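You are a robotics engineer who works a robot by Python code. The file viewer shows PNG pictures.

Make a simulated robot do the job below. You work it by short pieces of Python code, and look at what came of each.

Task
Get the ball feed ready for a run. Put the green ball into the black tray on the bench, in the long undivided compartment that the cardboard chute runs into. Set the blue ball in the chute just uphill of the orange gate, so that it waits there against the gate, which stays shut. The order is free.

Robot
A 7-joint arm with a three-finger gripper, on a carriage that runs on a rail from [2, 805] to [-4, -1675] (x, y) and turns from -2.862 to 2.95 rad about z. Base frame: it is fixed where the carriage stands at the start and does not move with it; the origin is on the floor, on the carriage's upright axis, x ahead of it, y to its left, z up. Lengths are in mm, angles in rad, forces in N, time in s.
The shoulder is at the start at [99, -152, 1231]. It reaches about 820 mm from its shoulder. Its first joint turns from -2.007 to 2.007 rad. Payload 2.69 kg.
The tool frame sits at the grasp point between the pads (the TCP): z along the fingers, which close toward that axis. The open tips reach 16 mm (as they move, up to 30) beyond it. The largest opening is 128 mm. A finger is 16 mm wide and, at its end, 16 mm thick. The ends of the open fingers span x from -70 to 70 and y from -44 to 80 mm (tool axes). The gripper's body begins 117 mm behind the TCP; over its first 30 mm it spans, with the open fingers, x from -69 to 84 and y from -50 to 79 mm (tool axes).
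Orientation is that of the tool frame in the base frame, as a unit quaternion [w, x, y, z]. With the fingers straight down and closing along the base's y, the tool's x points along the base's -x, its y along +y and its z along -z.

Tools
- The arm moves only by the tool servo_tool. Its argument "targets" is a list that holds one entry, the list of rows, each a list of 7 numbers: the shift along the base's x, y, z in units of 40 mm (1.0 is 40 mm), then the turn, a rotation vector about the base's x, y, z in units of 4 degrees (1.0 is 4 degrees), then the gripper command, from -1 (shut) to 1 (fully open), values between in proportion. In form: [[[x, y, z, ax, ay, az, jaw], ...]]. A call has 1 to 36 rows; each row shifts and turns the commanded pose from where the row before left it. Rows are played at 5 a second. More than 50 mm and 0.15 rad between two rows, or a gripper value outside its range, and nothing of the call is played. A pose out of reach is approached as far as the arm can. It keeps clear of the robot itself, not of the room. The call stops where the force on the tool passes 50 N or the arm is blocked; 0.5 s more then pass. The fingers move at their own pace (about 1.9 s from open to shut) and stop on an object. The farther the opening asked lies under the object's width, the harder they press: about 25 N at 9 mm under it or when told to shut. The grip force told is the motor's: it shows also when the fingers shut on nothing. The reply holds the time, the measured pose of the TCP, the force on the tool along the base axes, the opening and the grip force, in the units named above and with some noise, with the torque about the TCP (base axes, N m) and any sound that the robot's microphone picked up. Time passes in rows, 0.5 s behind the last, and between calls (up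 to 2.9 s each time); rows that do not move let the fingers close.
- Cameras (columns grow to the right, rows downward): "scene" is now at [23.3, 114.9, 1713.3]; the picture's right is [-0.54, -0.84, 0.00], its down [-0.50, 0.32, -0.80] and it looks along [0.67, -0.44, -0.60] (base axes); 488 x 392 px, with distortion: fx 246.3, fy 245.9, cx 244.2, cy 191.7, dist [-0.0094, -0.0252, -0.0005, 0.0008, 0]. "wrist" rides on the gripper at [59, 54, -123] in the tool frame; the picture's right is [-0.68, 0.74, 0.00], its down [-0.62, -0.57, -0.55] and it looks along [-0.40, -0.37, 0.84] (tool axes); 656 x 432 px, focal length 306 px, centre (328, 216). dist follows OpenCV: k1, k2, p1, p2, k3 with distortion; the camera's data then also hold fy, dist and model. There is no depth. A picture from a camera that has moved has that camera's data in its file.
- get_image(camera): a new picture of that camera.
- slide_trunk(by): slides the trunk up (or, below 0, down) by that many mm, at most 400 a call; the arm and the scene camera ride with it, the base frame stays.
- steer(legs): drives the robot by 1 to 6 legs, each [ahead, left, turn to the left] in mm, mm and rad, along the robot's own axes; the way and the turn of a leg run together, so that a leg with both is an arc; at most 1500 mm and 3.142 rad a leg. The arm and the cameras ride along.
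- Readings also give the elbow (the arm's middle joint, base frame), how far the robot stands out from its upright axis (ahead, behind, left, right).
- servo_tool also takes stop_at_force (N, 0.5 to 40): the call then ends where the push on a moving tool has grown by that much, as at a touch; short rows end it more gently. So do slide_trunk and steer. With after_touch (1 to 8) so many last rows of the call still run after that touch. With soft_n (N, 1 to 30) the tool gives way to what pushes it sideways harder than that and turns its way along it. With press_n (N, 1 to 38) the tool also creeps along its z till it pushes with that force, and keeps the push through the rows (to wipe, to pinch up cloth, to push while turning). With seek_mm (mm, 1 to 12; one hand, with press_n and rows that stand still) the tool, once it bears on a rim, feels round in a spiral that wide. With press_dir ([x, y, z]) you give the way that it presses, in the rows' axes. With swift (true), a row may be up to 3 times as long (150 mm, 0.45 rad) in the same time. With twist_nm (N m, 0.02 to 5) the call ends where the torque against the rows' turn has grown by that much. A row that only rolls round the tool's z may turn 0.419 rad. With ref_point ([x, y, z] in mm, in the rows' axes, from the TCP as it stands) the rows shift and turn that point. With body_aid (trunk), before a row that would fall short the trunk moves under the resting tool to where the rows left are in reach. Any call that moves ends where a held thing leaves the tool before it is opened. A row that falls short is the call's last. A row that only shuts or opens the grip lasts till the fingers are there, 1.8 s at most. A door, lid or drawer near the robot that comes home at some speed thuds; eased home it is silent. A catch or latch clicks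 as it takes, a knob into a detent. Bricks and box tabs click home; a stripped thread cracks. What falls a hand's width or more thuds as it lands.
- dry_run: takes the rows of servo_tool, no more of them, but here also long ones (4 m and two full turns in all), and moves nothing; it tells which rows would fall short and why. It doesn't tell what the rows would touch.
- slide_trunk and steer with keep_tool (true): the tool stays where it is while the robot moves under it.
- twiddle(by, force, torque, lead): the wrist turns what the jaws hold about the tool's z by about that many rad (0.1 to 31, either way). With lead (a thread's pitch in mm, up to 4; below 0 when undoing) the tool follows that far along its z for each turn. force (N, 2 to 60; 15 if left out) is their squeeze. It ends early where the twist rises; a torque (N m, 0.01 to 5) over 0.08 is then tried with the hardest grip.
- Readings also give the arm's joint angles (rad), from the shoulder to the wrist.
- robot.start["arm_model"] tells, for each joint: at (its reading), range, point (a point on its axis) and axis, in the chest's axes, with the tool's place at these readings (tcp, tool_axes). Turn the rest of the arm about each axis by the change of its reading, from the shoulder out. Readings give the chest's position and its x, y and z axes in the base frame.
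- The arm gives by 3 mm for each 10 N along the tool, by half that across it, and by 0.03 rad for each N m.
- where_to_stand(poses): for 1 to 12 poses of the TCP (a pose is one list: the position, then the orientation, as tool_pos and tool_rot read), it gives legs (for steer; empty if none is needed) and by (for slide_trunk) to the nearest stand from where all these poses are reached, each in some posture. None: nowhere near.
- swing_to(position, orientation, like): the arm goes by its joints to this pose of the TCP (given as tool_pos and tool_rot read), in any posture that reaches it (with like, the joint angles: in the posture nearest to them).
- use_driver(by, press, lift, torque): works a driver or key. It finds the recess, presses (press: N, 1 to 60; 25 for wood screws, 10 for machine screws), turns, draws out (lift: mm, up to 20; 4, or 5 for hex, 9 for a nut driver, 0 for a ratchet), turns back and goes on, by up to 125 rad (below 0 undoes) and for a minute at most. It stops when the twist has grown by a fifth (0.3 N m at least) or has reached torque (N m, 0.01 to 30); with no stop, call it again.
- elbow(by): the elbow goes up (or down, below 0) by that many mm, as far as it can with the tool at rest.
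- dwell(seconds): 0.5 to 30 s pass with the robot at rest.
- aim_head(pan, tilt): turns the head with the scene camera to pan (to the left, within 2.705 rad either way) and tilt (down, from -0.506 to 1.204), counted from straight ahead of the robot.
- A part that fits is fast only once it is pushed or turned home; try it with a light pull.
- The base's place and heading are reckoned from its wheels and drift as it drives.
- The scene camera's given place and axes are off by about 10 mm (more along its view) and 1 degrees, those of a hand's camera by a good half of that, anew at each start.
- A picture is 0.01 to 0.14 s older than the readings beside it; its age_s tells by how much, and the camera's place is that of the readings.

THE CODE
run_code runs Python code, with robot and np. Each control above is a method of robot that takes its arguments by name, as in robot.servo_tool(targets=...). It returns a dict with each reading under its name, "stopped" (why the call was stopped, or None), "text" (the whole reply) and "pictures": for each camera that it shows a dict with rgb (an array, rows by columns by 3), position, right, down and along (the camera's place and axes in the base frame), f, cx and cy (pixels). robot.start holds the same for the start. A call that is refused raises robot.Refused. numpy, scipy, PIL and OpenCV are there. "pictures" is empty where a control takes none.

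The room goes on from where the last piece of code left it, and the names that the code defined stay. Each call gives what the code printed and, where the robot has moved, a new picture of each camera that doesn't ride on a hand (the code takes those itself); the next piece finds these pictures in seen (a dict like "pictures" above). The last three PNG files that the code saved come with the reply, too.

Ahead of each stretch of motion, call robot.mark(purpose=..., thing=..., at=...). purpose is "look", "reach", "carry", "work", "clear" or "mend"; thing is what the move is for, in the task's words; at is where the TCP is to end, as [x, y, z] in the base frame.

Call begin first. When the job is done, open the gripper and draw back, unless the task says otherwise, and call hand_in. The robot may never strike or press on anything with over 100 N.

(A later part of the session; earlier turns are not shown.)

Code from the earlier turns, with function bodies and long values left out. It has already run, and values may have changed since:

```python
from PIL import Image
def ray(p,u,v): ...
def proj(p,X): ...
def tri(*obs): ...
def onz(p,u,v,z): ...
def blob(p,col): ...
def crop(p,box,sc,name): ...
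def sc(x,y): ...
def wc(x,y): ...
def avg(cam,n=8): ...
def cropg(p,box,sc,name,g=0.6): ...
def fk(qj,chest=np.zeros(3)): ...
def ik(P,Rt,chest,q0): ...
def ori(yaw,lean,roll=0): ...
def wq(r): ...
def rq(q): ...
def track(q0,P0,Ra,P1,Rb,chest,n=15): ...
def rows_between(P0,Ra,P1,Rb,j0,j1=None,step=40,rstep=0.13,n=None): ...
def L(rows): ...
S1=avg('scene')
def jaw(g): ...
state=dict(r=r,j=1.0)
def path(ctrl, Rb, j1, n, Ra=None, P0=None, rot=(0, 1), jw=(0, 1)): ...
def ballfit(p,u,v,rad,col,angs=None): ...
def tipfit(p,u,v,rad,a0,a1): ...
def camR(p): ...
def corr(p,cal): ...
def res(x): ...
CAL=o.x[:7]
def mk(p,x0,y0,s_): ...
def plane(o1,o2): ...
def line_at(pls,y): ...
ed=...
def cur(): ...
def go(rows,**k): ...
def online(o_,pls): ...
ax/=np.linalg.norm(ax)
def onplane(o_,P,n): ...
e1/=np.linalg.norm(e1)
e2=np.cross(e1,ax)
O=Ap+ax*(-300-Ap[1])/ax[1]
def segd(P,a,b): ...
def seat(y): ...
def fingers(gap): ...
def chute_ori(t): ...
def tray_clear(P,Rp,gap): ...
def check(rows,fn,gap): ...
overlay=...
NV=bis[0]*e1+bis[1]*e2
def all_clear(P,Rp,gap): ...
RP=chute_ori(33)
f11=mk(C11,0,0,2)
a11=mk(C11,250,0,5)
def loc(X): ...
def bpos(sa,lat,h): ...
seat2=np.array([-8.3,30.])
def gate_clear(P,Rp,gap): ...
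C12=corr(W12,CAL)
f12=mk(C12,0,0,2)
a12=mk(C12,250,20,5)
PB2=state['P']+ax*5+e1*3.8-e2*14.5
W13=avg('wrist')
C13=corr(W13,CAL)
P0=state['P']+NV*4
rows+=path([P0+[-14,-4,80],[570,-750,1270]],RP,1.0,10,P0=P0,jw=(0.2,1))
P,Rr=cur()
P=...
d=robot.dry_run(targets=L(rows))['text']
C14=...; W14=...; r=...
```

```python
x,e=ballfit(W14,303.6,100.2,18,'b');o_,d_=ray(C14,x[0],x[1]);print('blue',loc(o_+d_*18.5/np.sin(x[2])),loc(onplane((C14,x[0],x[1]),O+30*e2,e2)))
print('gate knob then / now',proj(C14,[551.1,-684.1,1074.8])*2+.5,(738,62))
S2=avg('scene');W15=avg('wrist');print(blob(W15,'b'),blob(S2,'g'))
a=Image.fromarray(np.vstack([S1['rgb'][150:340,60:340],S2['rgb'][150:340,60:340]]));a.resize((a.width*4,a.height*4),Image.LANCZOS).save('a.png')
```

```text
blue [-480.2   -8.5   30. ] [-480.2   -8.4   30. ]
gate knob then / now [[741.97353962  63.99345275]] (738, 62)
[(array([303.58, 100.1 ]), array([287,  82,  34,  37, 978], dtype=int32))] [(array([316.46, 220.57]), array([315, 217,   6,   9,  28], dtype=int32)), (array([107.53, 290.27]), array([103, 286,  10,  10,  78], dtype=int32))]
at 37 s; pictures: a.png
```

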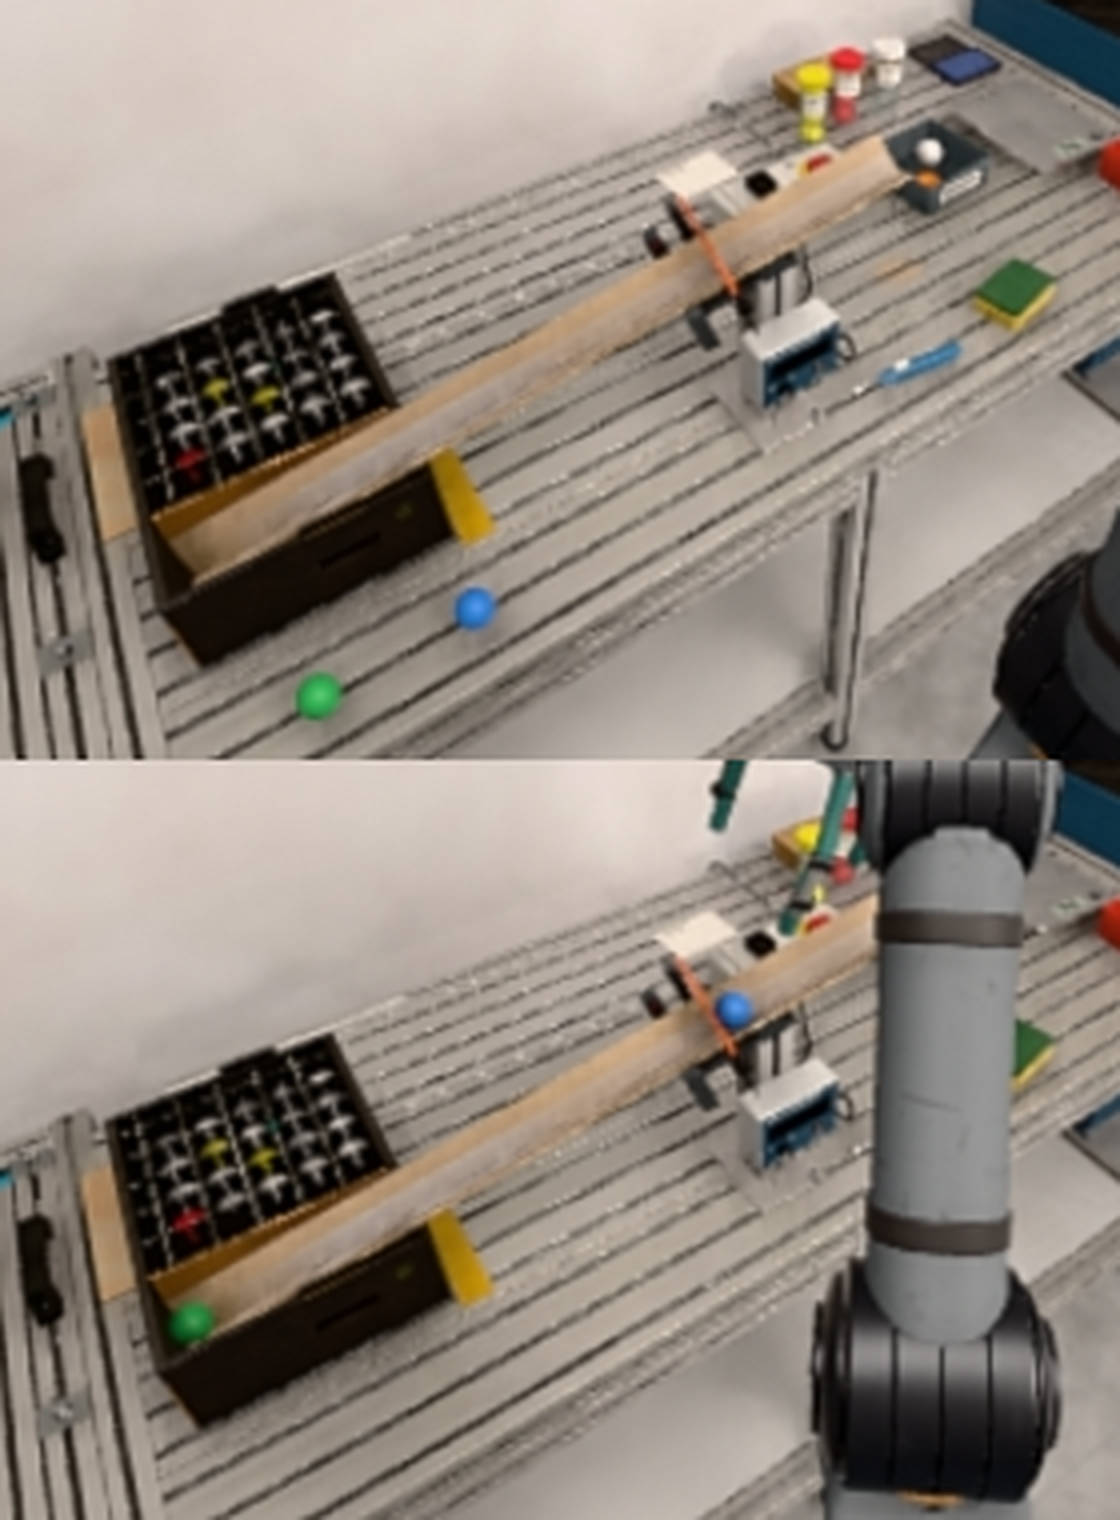

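Request:
hand_in()

```text
Handed in.
```

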